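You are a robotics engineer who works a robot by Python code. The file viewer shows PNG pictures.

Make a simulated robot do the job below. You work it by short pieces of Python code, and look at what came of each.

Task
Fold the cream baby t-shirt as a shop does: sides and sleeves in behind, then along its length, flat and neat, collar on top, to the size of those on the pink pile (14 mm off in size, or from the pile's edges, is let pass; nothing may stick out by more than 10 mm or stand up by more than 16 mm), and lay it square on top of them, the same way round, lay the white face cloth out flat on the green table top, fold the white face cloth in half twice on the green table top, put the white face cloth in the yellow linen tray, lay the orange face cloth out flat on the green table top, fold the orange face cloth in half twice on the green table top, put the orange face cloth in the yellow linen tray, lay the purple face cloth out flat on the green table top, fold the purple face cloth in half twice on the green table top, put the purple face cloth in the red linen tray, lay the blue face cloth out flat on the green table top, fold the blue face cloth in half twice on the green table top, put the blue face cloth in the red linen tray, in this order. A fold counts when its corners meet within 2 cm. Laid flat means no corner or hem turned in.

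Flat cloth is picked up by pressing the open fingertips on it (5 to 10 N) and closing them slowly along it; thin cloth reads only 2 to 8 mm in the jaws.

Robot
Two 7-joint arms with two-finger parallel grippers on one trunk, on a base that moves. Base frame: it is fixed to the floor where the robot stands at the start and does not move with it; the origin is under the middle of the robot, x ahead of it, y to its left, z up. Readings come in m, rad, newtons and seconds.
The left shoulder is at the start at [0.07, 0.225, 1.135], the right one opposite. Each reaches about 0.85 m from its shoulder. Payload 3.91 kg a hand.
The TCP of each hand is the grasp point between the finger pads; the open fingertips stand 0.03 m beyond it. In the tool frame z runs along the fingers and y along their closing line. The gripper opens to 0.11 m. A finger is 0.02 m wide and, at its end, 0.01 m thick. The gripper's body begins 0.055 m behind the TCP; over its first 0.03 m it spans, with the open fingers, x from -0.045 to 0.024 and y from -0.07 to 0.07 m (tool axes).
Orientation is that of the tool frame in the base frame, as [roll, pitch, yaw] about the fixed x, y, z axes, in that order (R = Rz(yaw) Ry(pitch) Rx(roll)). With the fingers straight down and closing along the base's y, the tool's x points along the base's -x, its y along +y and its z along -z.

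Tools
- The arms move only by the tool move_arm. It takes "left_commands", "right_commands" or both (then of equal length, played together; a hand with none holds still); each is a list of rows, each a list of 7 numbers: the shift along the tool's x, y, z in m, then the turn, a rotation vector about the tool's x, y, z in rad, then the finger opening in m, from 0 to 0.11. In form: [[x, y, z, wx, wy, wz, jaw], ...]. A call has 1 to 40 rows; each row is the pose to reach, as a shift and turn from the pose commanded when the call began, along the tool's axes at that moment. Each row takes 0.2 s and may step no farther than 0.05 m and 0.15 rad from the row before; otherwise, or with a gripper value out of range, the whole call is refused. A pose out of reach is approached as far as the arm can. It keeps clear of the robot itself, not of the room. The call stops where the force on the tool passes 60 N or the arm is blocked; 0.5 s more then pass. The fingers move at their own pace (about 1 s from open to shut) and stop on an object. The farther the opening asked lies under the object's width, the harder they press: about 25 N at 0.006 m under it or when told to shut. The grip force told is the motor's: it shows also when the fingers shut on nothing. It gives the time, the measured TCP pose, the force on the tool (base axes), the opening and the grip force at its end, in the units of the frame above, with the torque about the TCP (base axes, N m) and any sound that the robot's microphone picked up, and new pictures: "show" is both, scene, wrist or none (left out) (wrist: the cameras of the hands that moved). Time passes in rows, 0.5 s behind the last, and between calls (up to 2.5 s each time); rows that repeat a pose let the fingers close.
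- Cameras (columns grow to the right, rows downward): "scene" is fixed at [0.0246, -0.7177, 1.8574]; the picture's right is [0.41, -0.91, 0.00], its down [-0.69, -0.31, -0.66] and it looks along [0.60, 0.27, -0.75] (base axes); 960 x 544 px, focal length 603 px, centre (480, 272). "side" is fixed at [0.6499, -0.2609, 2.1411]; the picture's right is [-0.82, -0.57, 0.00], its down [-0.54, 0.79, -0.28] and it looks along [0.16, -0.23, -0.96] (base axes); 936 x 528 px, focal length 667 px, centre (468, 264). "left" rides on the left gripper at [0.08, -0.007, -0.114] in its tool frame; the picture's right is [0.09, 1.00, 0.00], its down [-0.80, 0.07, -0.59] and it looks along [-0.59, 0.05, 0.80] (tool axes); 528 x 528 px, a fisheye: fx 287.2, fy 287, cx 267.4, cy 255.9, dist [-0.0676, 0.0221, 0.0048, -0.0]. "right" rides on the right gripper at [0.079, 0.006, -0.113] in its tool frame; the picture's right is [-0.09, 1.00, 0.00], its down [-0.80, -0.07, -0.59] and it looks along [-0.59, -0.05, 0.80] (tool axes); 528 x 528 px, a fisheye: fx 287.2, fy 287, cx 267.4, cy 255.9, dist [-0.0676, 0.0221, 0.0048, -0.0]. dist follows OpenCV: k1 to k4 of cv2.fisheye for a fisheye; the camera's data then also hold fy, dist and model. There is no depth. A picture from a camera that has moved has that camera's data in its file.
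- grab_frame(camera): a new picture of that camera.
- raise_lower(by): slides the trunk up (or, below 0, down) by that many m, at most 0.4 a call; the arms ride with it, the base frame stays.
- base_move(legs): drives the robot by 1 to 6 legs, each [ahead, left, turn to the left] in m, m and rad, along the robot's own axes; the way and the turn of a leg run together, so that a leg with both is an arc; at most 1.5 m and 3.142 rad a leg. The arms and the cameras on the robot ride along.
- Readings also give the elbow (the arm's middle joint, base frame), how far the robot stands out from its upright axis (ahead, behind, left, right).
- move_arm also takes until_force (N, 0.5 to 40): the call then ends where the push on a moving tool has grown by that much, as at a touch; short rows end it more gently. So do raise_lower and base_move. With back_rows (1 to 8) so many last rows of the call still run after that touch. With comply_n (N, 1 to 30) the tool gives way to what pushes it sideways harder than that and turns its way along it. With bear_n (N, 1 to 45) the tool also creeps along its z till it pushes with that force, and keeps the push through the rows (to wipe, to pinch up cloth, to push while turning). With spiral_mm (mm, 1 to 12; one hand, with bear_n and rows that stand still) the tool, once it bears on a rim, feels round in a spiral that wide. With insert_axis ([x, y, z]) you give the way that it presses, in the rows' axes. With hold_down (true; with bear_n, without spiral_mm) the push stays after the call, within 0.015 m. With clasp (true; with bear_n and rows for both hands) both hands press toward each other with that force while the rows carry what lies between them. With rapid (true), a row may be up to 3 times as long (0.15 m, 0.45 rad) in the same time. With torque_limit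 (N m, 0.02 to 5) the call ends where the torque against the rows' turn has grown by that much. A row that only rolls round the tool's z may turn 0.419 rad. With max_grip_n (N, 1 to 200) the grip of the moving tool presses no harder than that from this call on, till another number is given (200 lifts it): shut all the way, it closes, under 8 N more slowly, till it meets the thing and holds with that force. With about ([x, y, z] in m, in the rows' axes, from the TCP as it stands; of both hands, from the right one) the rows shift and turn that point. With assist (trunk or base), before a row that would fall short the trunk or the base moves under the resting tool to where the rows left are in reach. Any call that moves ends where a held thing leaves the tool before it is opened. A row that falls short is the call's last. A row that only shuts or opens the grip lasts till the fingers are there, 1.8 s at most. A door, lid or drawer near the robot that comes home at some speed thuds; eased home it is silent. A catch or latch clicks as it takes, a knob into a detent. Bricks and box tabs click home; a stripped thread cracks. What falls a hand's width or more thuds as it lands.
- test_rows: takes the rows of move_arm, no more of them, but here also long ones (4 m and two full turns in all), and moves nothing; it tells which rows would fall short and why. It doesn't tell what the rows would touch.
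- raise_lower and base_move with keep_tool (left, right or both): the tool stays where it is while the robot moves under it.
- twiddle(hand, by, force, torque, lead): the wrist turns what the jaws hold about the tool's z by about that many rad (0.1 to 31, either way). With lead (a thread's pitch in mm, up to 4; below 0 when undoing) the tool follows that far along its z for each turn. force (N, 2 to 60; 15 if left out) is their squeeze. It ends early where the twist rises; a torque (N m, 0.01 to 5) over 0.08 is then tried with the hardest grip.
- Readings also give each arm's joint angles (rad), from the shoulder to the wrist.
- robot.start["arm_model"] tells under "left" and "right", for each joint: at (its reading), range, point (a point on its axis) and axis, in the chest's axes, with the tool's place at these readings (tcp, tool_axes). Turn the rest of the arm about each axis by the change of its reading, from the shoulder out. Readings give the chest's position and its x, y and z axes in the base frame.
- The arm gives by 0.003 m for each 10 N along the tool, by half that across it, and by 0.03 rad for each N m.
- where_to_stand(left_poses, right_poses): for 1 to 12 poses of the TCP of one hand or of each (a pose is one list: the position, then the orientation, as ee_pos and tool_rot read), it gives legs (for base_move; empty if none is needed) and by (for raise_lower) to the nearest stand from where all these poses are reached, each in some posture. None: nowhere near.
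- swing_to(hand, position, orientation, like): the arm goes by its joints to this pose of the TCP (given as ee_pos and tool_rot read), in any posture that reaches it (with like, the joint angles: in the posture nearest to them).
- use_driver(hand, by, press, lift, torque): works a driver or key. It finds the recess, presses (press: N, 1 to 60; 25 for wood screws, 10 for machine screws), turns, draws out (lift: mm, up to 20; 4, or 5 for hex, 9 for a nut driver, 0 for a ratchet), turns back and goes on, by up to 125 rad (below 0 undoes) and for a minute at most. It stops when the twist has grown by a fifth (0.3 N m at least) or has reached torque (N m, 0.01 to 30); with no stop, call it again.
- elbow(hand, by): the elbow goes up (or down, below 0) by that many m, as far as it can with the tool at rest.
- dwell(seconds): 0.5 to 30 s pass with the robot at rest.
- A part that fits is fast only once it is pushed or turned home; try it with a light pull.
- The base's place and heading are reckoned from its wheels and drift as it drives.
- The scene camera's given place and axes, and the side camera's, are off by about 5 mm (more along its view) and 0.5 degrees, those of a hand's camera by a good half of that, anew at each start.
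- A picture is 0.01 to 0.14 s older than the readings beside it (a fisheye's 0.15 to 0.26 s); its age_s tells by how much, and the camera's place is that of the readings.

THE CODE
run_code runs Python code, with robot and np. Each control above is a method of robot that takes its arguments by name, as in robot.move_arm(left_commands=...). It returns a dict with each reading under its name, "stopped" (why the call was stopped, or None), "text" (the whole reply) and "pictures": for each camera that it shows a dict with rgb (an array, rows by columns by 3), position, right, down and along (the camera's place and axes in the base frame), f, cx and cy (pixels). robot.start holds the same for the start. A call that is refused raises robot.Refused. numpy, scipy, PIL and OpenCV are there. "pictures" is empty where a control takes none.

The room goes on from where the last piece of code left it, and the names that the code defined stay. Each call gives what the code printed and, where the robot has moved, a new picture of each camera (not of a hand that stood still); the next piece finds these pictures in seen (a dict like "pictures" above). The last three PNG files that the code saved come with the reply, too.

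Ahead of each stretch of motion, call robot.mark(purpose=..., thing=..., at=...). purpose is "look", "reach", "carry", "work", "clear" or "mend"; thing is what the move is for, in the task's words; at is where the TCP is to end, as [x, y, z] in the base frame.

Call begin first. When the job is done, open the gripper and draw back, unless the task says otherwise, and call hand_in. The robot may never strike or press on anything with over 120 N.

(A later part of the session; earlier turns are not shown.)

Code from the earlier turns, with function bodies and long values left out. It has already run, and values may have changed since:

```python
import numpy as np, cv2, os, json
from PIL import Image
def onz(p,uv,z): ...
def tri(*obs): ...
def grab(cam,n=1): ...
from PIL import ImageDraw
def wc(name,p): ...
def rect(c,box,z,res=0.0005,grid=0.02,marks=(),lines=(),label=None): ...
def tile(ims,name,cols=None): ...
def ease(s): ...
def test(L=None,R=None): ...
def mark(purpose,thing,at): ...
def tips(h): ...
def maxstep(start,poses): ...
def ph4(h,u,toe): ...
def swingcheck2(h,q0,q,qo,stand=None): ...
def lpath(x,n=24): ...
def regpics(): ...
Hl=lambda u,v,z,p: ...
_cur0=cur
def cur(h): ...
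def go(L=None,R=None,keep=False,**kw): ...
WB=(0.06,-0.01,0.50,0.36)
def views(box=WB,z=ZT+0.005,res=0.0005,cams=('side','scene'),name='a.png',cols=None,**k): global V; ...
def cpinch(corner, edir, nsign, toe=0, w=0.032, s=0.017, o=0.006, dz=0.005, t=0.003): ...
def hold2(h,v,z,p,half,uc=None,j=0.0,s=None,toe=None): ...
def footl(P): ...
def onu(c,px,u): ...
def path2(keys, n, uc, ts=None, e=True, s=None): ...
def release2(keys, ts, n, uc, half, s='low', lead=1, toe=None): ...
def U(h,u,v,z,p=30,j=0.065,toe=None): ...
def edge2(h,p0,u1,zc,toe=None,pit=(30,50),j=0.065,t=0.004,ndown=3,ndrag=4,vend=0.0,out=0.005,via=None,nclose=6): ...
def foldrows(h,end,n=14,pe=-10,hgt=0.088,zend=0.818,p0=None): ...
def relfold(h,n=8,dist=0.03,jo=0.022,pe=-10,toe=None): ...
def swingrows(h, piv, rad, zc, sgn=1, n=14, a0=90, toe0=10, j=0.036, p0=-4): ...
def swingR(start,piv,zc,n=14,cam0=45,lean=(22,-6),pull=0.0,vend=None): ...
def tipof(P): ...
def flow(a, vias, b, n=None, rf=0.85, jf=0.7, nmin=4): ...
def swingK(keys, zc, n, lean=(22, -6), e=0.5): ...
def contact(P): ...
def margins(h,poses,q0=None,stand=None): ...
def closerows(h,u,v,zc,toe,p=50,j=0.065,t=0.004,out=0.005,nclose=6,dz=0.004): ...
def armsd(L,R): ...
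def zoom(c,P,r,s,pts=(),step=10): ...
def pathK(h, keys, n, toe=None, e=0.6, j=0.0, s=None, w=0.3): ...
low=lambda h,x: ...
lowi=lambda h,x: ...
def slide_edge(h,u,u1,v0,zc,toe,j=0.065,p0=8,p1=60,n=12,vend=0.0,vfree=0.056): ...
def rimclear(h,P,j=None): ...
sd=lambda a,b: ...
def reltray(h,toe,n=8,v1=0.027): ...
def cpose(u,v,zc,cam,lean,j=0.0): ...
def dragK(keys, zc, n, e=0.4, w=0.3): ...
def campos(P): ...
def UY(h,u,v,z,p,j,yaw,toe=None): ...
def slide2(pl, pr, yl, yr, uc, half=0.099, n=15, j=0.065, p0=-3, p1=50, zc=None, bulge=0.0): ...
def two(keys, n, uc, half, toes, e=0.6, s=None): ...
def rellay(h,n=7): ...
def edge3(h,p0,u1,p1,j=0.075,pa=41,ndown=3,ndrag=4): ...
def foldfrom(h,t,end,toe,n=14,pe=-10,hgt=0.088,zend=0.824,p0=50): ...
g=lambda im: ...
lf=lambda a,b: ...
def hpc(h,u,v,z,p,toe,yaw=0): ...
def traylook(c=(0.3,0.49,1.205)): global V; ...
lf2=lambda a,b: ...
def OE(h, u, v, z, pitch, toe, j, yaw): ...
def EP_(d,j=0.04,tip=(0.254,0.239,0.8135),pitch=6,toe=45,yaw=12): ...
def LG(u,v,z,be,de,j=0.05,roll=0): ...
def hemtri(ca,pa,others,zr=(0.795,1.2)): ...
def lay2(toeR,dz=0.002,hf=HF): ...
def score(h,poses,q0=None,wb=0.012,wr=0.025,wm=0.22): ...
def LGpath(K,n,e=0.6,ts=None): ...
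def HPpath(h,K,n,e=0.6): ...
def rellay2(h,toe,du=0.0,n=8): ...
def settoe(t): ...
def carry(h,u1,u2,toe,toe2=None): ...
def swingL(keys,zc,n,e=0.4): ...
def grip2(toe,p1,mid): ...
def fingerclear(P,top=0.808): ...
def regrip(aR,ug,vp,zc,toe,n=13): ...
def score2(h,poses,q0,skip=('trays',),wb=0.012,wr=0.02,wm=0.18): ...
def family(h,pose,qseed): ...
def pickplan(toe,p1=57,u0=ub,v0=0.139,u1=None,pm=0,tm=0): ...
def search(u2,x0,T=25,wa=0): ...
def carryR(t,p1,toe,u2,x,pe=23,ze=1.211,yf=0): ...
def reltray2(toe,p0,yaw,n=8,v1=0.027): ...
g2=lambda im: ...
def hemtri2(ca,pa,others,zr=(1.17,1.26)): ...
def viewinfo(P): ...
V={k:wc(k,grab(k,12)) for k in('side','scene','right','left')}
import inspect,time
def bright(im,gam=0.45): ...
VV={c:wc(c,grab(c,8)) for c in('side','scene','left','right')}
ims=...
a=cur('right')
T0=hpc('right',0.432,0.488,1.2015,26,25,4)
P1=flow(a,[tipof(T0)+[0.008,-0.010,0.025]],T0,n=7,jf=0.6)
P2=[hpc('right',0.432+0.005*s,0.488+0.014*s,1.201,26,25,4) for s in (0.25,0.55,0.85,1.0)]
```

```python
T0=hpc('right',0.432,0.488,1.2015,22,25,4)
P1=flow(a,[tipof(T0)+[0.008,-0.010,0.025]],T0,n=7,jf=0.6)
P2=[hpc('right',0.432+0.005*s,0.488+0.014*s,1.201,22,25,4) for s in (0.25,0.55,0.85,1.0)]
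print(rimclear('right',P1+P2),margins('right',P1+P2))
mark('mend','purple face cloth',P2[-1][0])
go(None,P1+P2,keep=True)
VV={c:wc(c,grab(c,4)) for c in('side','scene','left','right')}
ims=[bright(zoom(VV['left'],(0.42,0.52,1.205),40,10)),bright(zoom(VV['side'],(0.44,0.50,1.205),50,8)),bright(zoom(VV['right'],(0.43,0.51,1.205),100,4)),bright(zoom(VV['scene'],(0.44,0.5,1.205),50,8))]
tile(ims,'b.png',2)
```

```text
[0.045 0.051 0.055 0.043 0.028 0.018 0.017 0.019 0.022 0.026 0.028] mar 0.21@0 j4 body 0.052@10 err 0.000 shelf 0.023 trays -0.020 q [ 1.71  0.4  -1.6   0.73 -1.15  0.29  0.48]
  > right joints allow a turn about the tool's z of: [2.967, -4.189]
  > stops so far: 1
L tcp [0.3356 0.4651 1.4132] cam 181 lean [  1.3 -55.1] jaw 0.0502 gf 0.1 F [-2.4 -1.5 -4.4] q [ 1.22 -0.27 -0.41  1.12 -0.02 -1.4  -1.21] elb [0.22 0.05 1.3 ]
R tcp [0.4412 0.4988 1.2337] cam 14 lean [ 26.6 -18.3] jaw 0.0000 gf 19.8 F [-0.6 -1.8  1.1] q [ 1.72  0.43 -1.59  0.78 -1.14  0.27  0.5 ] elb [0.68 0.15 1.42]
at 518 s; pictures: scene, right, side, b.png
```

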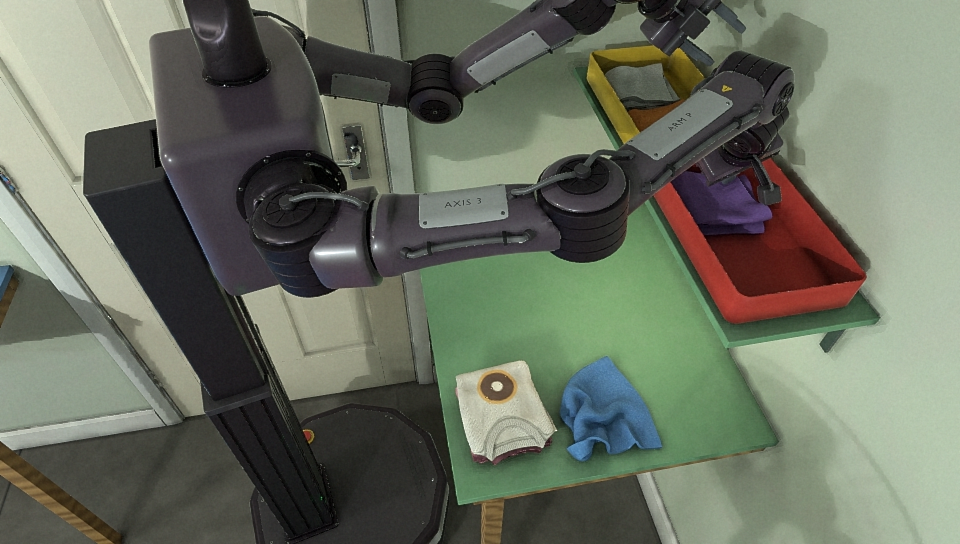

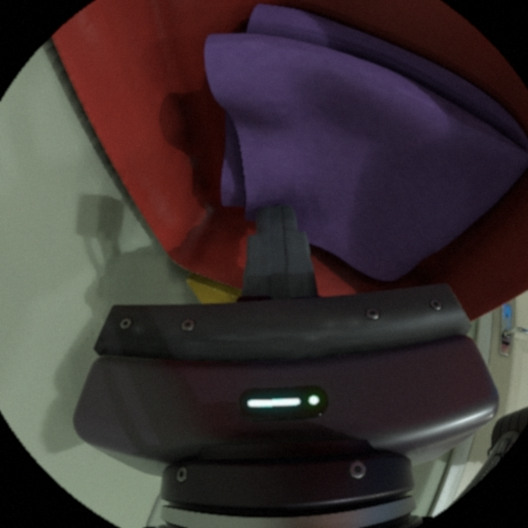

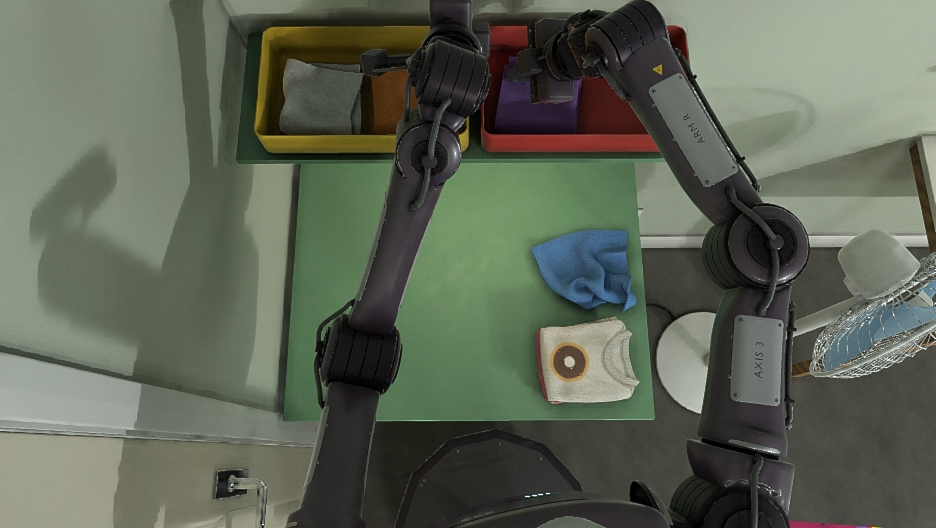

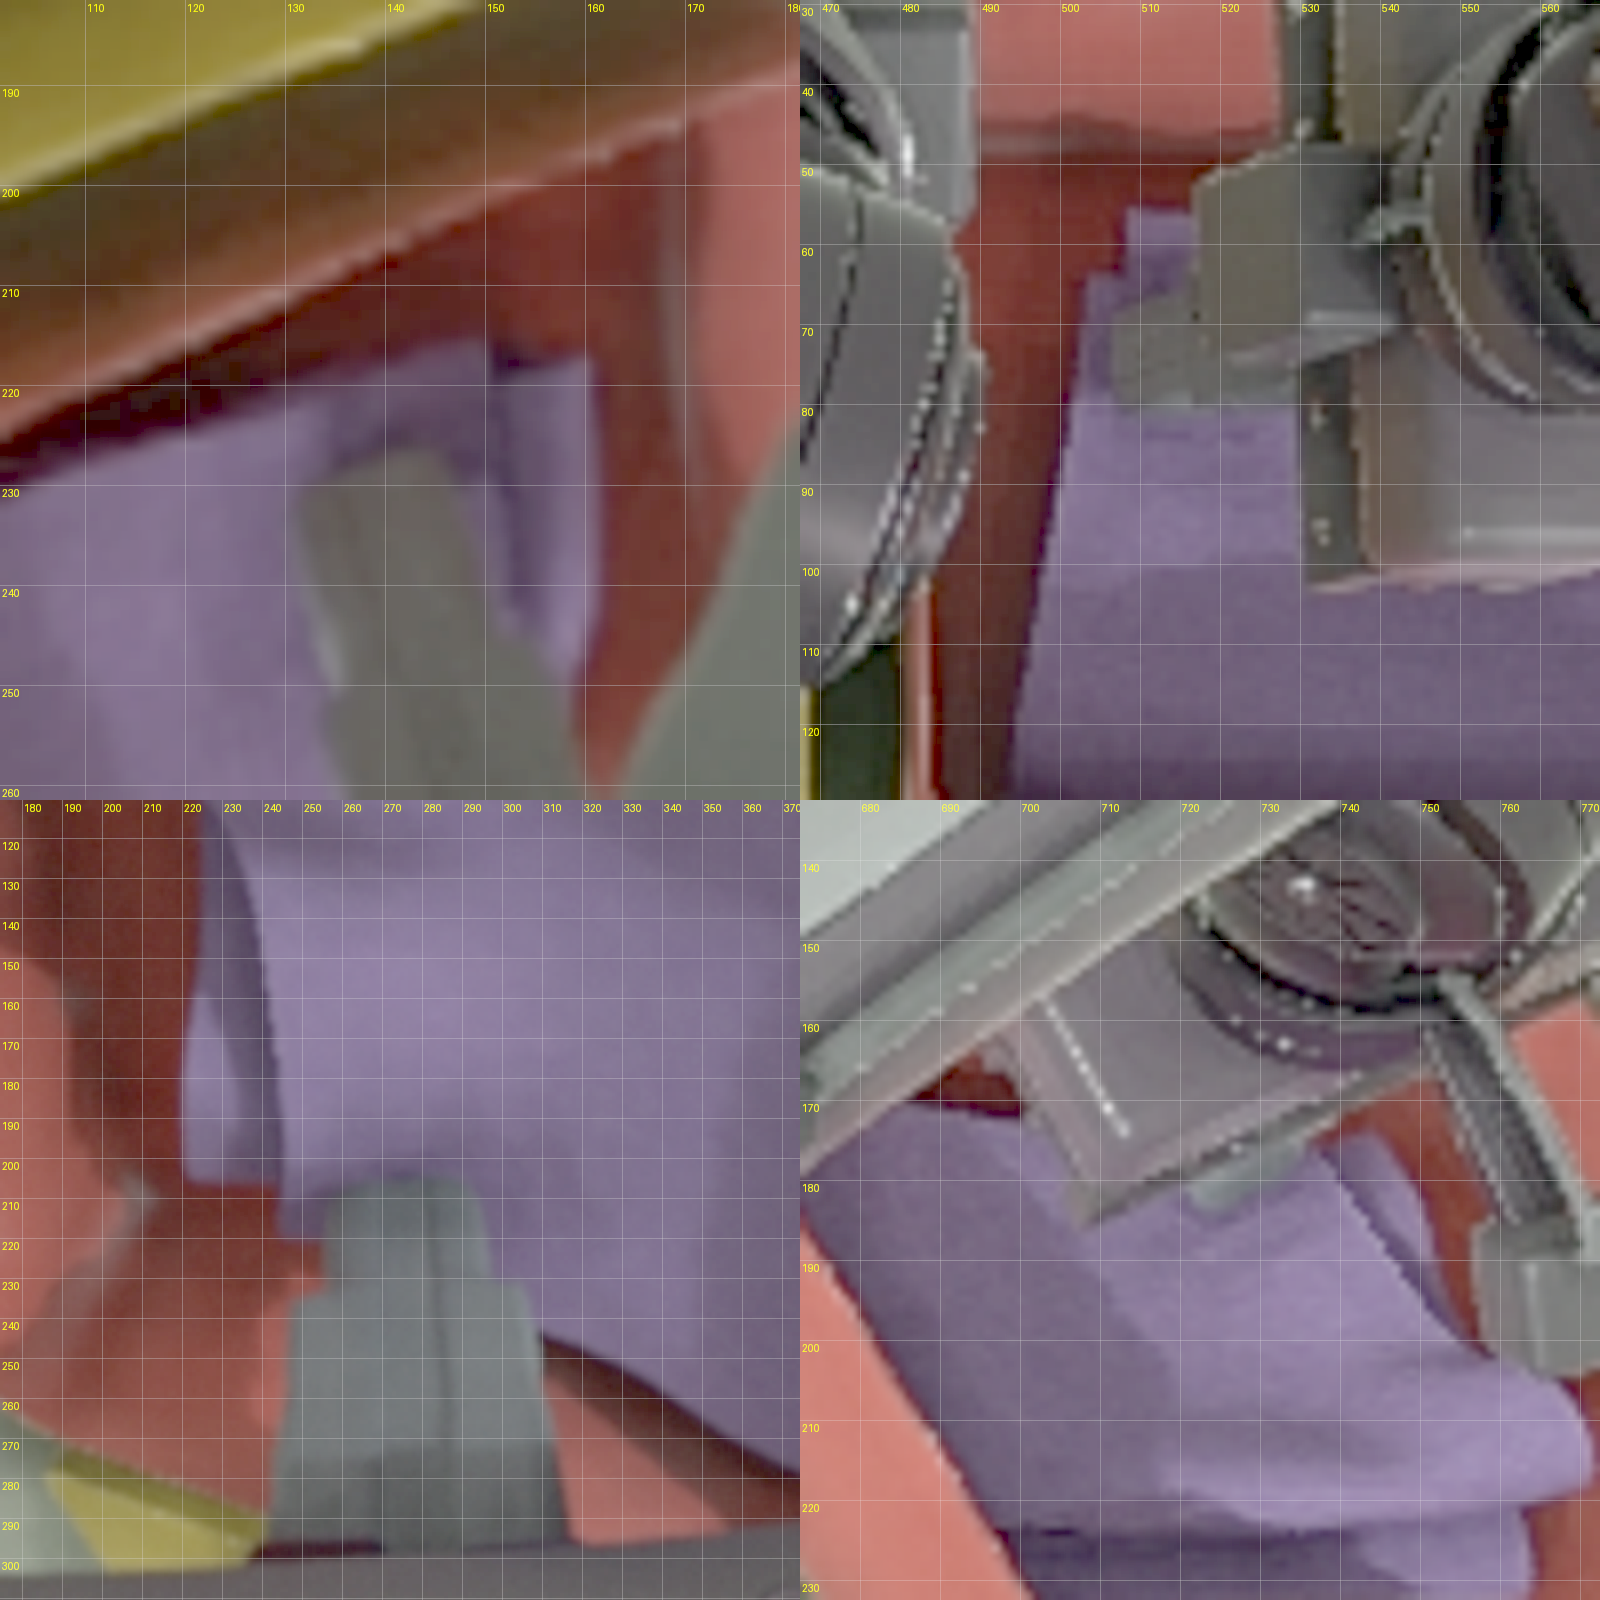

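```python
p4=tri((VV['left'],(150.6,215.7)),(VV['side'],(503.3,63.5)),(VV['right'],(244,221)));p3=tri((VV['left'],(161,217)),(VV['side'],(508.3,55.5)),(VV['right'],(221,205.5)))
print(p4,p3,np.linalg.norm(p4[0]-p3[0]))
print(onz(VV['left'],(149,213),1.19),VV['left']['position'])
```

```text
(array([0.4153, 0.5301, 1.2078]), [np.float64(0.0016955014030712438), np.float64(0.001802651965809347), np.float64(0.0006973162017764436)]) (array([0.4236, 0.5454, 1.2068]), [np.float64(0.0019137430322663997), np.float64(0.0018871664158507816), np.float64(0.000795079503050381)]) 0.017458014133041724
[0.4193 0.5399 1.19  ] [0.2613 0.3685 1.4779]
at 518 s; pictures: none, as the robot has not moved
```

```python
P2=[hpc('right',0.437+0.005*s,0.502+0.010*s,1.2015,22,25,4) for s in (0.3,0.7,1.0)]
mark('mend','purple face cloth',P2[-1][0])
go(None,P2,keep=True)
VV={c:wc(c,grab(c,4)) for c in('side','scene','left','right')}
ims=[bright(zoom(VV['left'],(0.42,0.52,1.205),40,10)),bright(zoom(VV['side'],(0.44,0.52,1.205),40,10)),bright(zoom(VV['right'],(0.43,0.51,1.205),100,4)),bright(zoom(VV['scene'],(0.44,0.5,1.205),50,8))]
tile(ims,'b.png',2)
```

```text
> right joints allow a turn about the tool's z of: [2.967, -4.189]
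  > stops so far: 1
L tcp [0.3355 0.4652 1.4132] cam 181 lean [  1.3 -55.1] jaw 0.0502 gf 0.0 F [-2.1 -1.2 -4.7] q [ 1.22 -0.27 -0.41  1.12 -0.02 -1.4  -1.21] elb [0.22 0.05 1.3 ]
R tcp [0.4462 0.5095 1.2336] cam 14 lean [ 26.7 -18.2] jaw 0.0000 gf 19.7 F [-1.2 -2.1  1.6] q [ 1.73  0.38 -1.62  0.68 -1.14  0.32  0.45] elb [0.67 0.15 1.42]
at 519 s; pictures: scene, right, side, b.png
```

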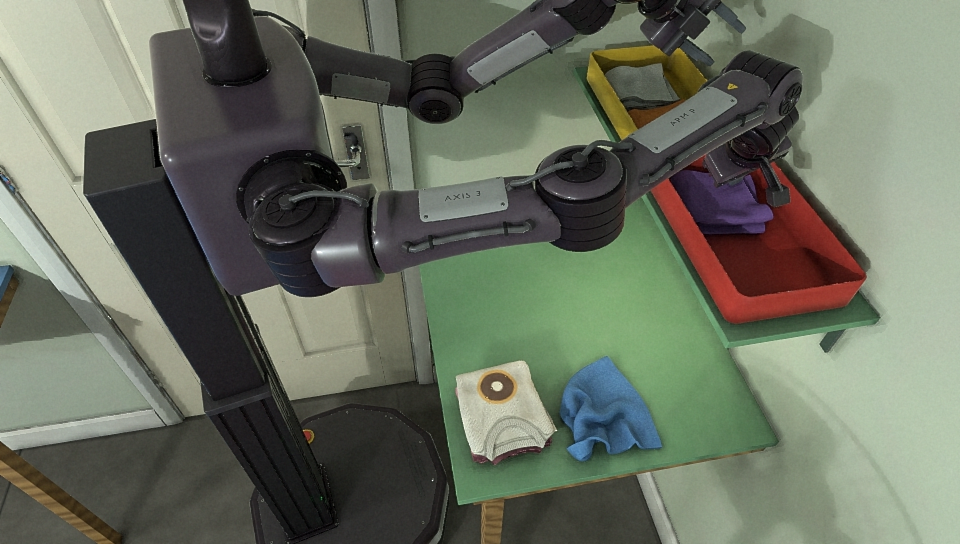

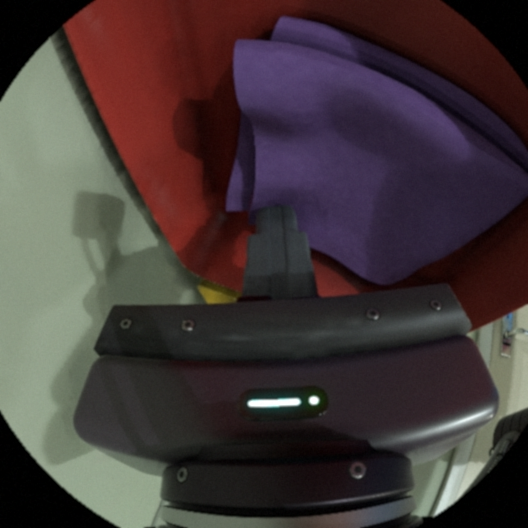

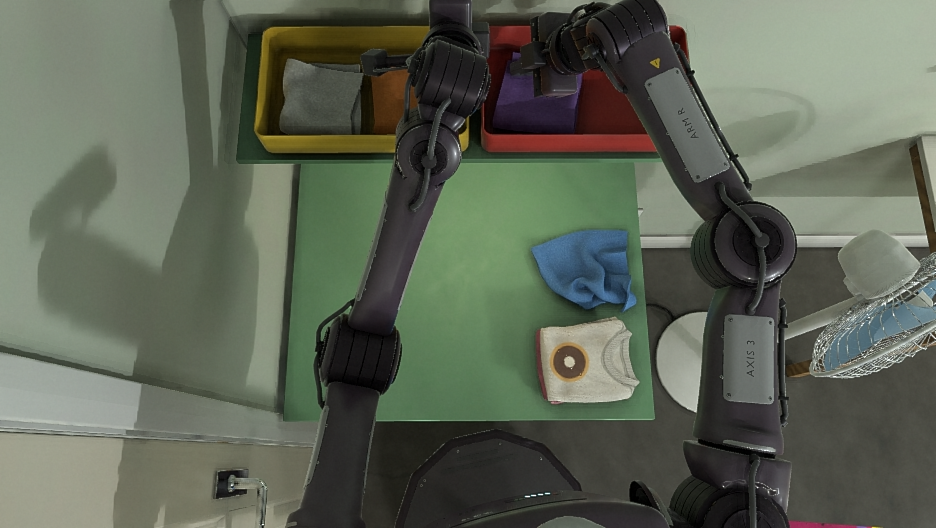

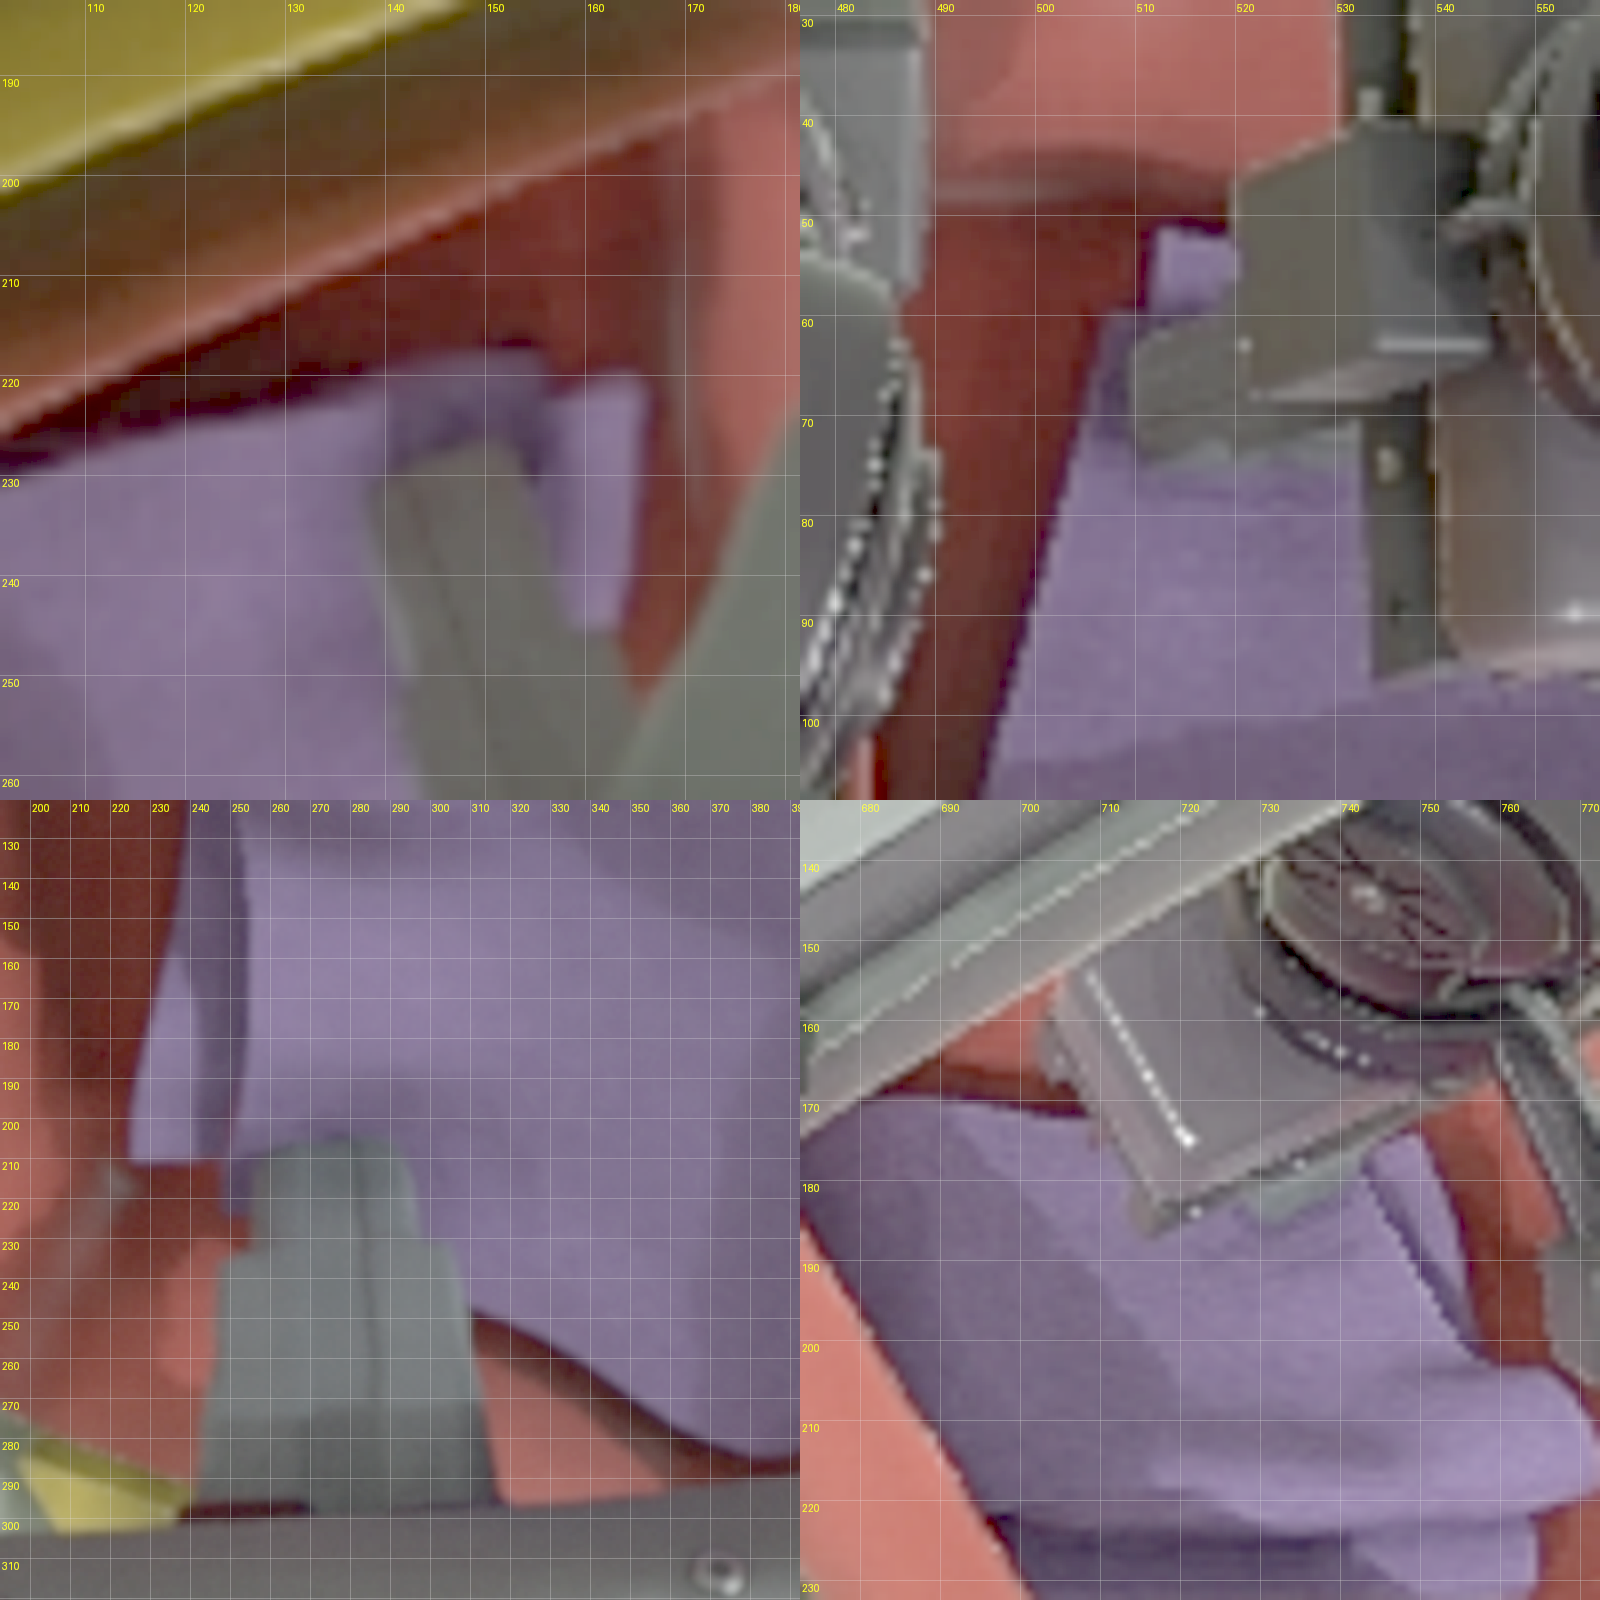

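```python
p4=tri((VV['left'],(155.5,217.3)),(VV['side'],(507,59.5)),(VV['right'],(248,224.5)));p3=tri((VV['left'],(165.5,219.7)),(VV['side'],(512,51.2)),(VV['right'],(224.7,211)))
print(p4,p3,np.linalg.norm(p4[0]-p3[0]))
def avg(c,n):
    L=[robot.grab_frame(camera=c) for i in range(n)];L=[l['pictures'][c] if 'pictures' in l else l for l in L]
    return np.mean([l['rgb'] for l in L],0)
A_=avg('left',16)
def chan(A,box,s,lo,hi):
    x0,y0,x1,y1=box;a=A[y0:y1,x0:x1];o=[]
    for k,(l,h) in zip((a[...,2],a[...,1]),((lo,hi),(lo,hi*0.7))):
        b=np.clip((k-l)/(h-l),0,1)**0.6;im=Image.fromarray((b*255).astype(np.uint8)).resize(((x1-x0)*s,(y1-y0)*s),Image.BICUBIC).convert('RGB');d=ImageDraw.Draw(im)
        for x in range(-(-x0//10)*10,x1,10):d.text(((x-x0+.5)*s,2),'|%d'%x,fill='yellow')
        for y in range(-(-y0//10)*10,y1,10):d.text((2,(y-y0+.5)*s-5),'-%d'%y,fill='yellow')
        o.append(im)
    return o
tile(chan(A_,(70,195,180,270),9,0,40)+chan(V['left']['rgb'].astype(float),(70,195,180,270),9,0,40),'b.png',2)
```

```text
(array([0.4204, 0.537 , 1.2087]), [np.float64(0.0021600718235939725), np.float64(0.0026334651439377495), np.float64(0.0011099644316337634)]) (array([0.429 , 0.5514, 1.2095]), [np.float64(0.0018142850459957395), np.float64(0.0022246904970722892), np.float64(0.000935142989278314)]) 0.0167378742690713
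at 519 s; pictures: b.png
```

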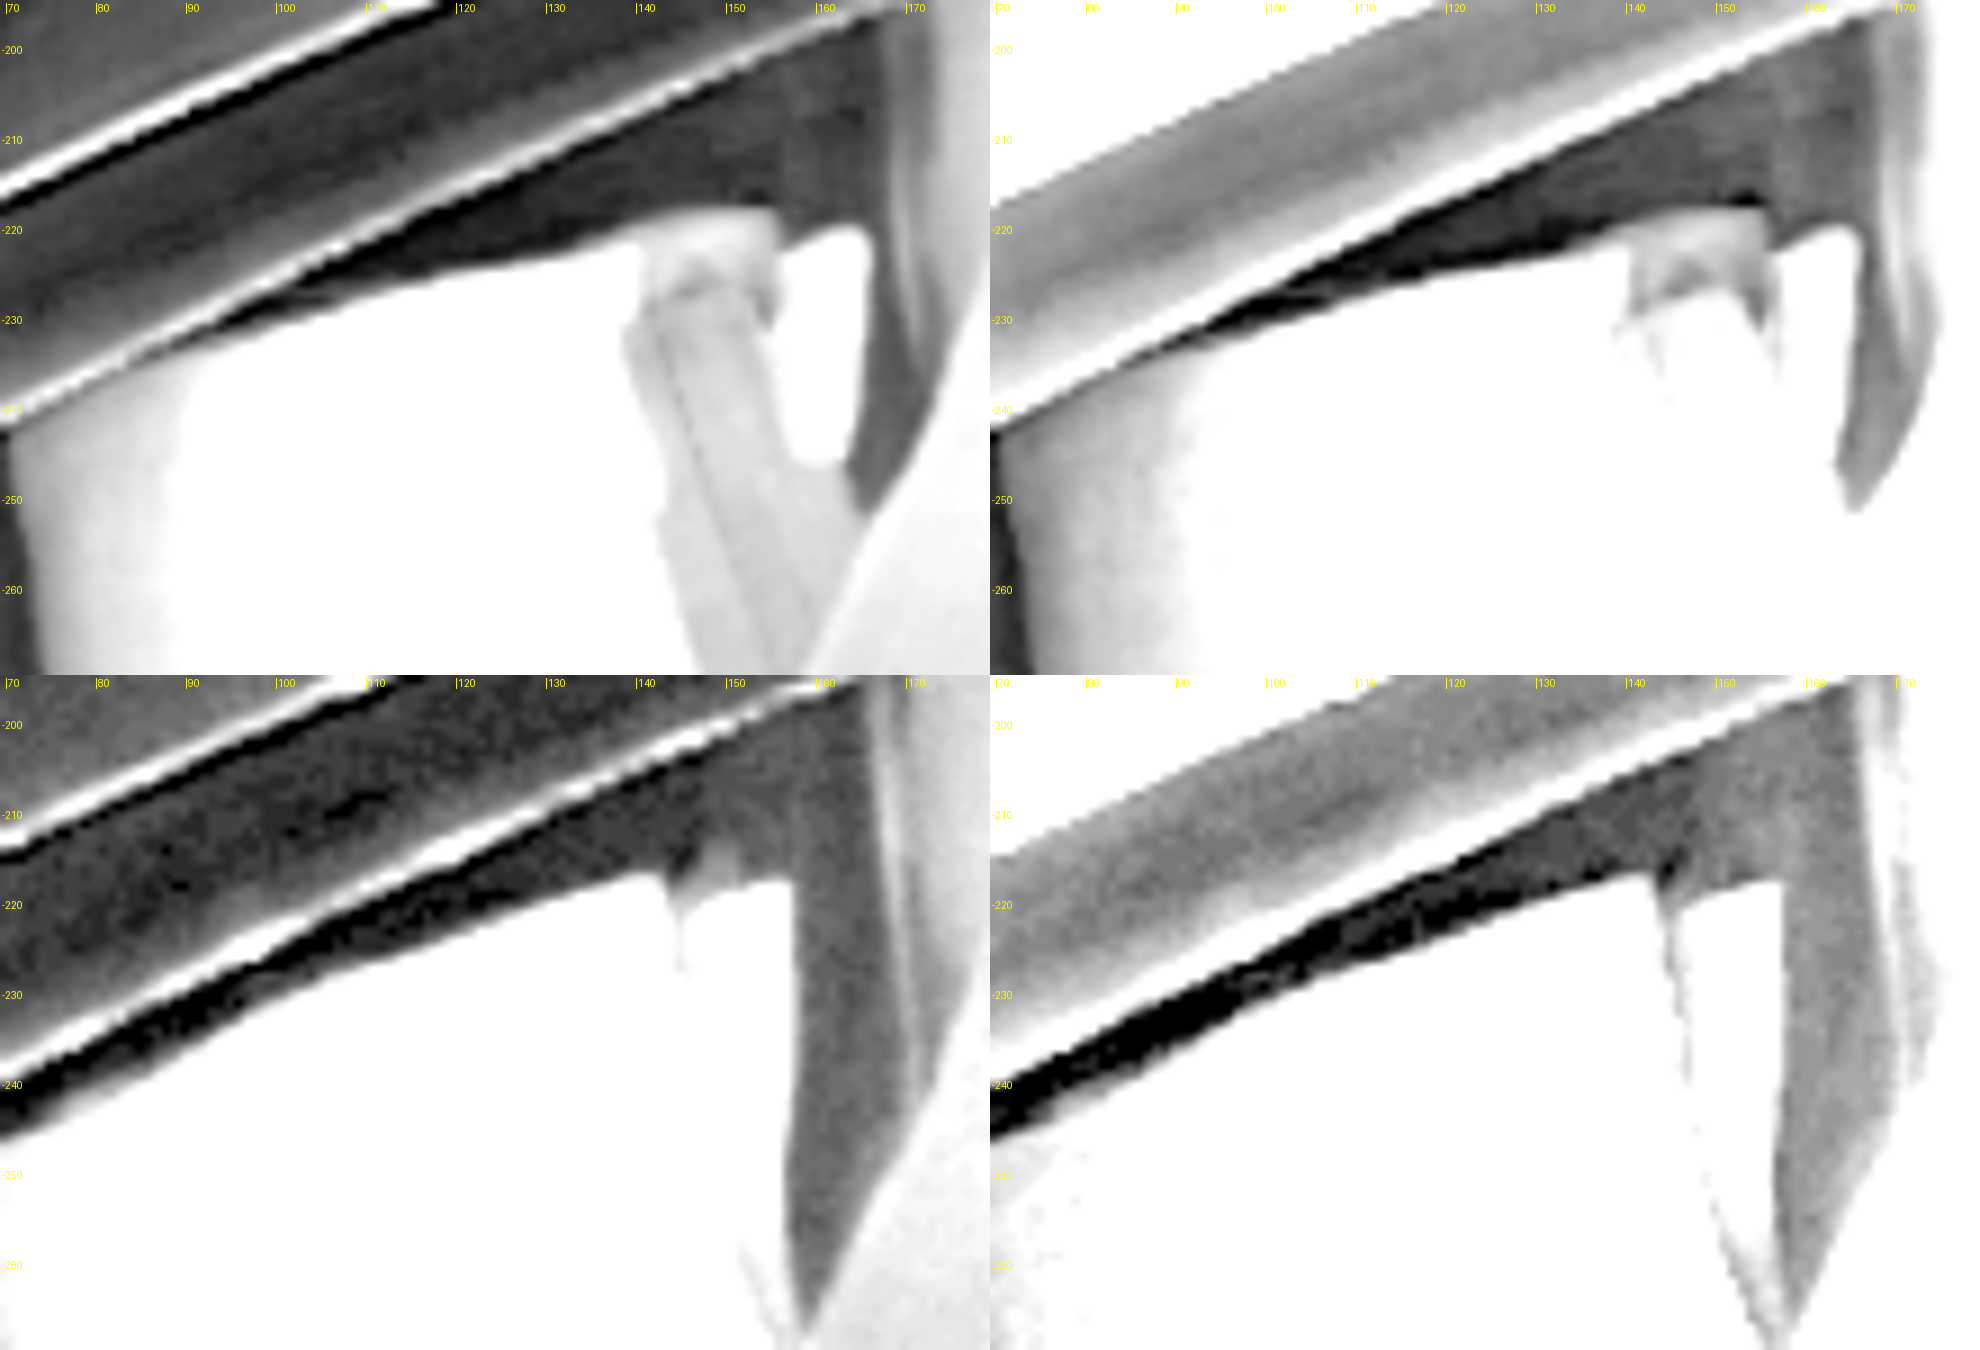

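```python
tile([bright(rect(VV[c],(0.37,0.37,0.71,0.60),1.203,0.0004,label=c),0.7) for c in ('right','side','scene','left')],'b.png',2)
for u in (0.515,0.58,0.655):
    for p_,t_ in((22,25),(15,15),(22,10)):
        P=flow(cur('right'),[(u-0.02,0.475,1.24)],hpc('right',u,0.468,1.196,p_,t_,0),n=12)
        print(u,p_,t_,margins('right',P),rimclear('right',P).min(),np.round(campos('right',P[-1]),3) if 0 else '')
```

```text
0.515 22 25 mar 0.25@6 j4 body 0.052@0 err 0.000 shelf 0.018 trays -0.020 q [ 1.68  0.74 -1.52  1.14 -1.16  0.18  0.58] 0.0 
0.515 15 15 mar 0.13@8 j4 body 0.050@0 err 0.000 shelf 0.018 trays -0.020 q [ 1.79  0.51 -1.7   0.87 -1.32  0.24  0.59] 0.015 
0.515 22 10 mar 0.16@7 j4 body 0.051@0 err 0.000 shelf 0.018 trays -0.020 q [ 1.78  0.59 -1.66  1.09 -1.27  0.03  0.7 ] 0.01 
0.58 22 25 mar 0.22@7 j4 body 0.052@0 err 0.000 shelf 0.018 trays -0.020 q [ 1.69  0.85 -1.54  1.13 -1.18  0.24  0.47] 0.0 
0.58 15 15 mar 0.11@8 j4 body 0.051@0 err 0.000 shelf 0.018 trays -0.020 q [ 1.81  0.64 -1.72  0.91 -1.33  0.27  0.5 ] 0.015 
0.58 22 10 mar 0.15@8 j4 body 0.052@0 err 0.000 shelf 0.018 trays -0.020 q [ 1.79  0.73 -1.67  1.13 -1.28  0.06  0.6 ] 0.01 
0.655 22 25 mar 0.19@8 j4 body 0.053@0 err 0.000 shelf 0.018 trays -0.020 q [ 1.72  0.94 -1.58  1.05 -1.22  0.32  0.32] 0.0 
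0.655 15 15 mar 0.09@8 j4 body 0.052@0 err 0.000 shelf 0.018 trays -0.020 q [ 1.84  0.74 -1.78  0.86 -1.34  0.33  0.35] 0.015 
0.655 22 10 mar 0.14@8 j4 body 0.052@0 err 0.000 shelf 0.018 trays -0.020 q [ 1.81  0.86 -1.69  1.12 -1.28  0.1   0.46] 0.01 
at 519 s; pictures: b.png
```

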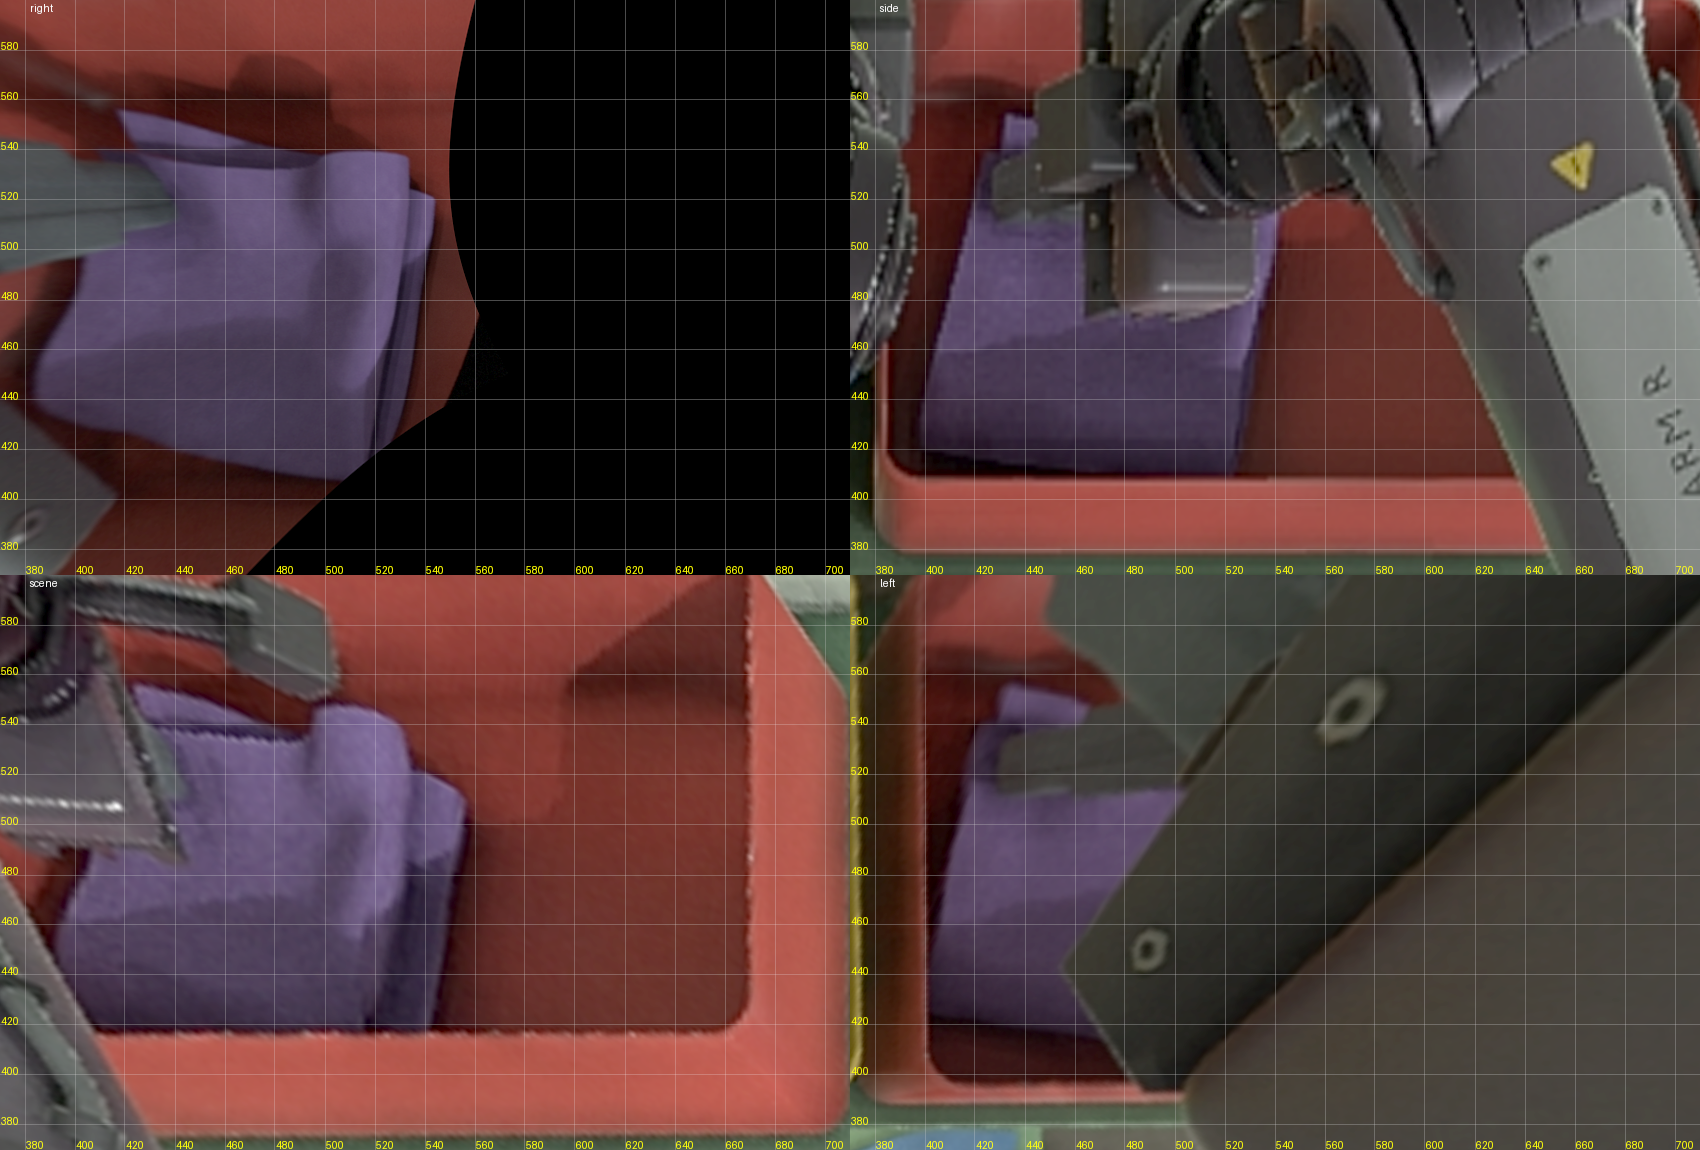

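```python
a=cur('right');ta=tipof(a)
T0=hpc('right',0.509,0.472,1.1975,17,16,0);tb=tipof(T0)
P=flow(a,[ta+[0.002,-0.002,0.018],(ta+tb)/2+[0,0,0.036],tb+[-0.002,0,0.022]],T0,n=9)
D=[hpc('right',0.509+0.134*s,0.472-0.001*s,1.1965,17,16,0) for s in 0.5*ease(np.arange(1,12)/11)+0.5*np.arange(1,12)/11]
print(maxstep(a,P+D),margins('right',P+D),rimclear('right',P+D))
mark('mend','purple face cloth',T0[0])
go(None,P+[T0],keep=True)
VV={c:wc(c,grab(c,4)) for c in('side','scene','left','right')}
ims=[bright(zoom(VV['left'],(0.42,0.52,1.205),40,10)),bright(zoom(VV['side'],(0.44,0.52,1.205),40,10)),bright(zoom(VV['right'],(0.43,0.51,1.205),100,4)),bright(zoom(VV['scene'],(0.44,0.5,1.205),50,8))]
tile(ims,'b.png',2);print(contact(cur('right')),contact(_cur0('right')))
```

```text
0.44046771958050107 mar 0.15@19 j4 body 0.047@1 err 0.000 shelf 0.019 trays -0.020 q [ 1.81  0.77 -1.72  0.92 -1.31  0.29  0.38] [0.041 0.045 0.048 0.05  0.047 0.04  0.032 0.021 0.013 0.012 0.012 0.012 0.012 0.012 0.012 0.012 0.012 0.012 0.012 0.012]
  > right joints allow a turn about the tool's z of: [2.443, -4.189]
  > stops so far: 1
L tcp [0.3355 0.4651 1.4131] cam 181 lean [  1.3 -55.1] jaw 0.0502 gf 0.1 F [-1.9 -0.4 -4.7] q [ 1.22 -0.27 -0.41  1.12 -0.02 -1.4  -1.21] elb [0.22 0.05 1.3 ]
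R tcp [0.508  0.4707 1.2303] cam 5 lean [ 16.3 -16.4] jaw 0.0000 gf 19.5 F [-0.8 -2.5  1.9] q [ 1.81  0.55 -1.71  0.96 -1.26  0.22  0.64] elb [0.72 0.14 1.44]
[0.509  0.472  1.1975] [0.5081 0.4724 1.1981]
at 522 s; pictures: scene, right, side, b.png
```

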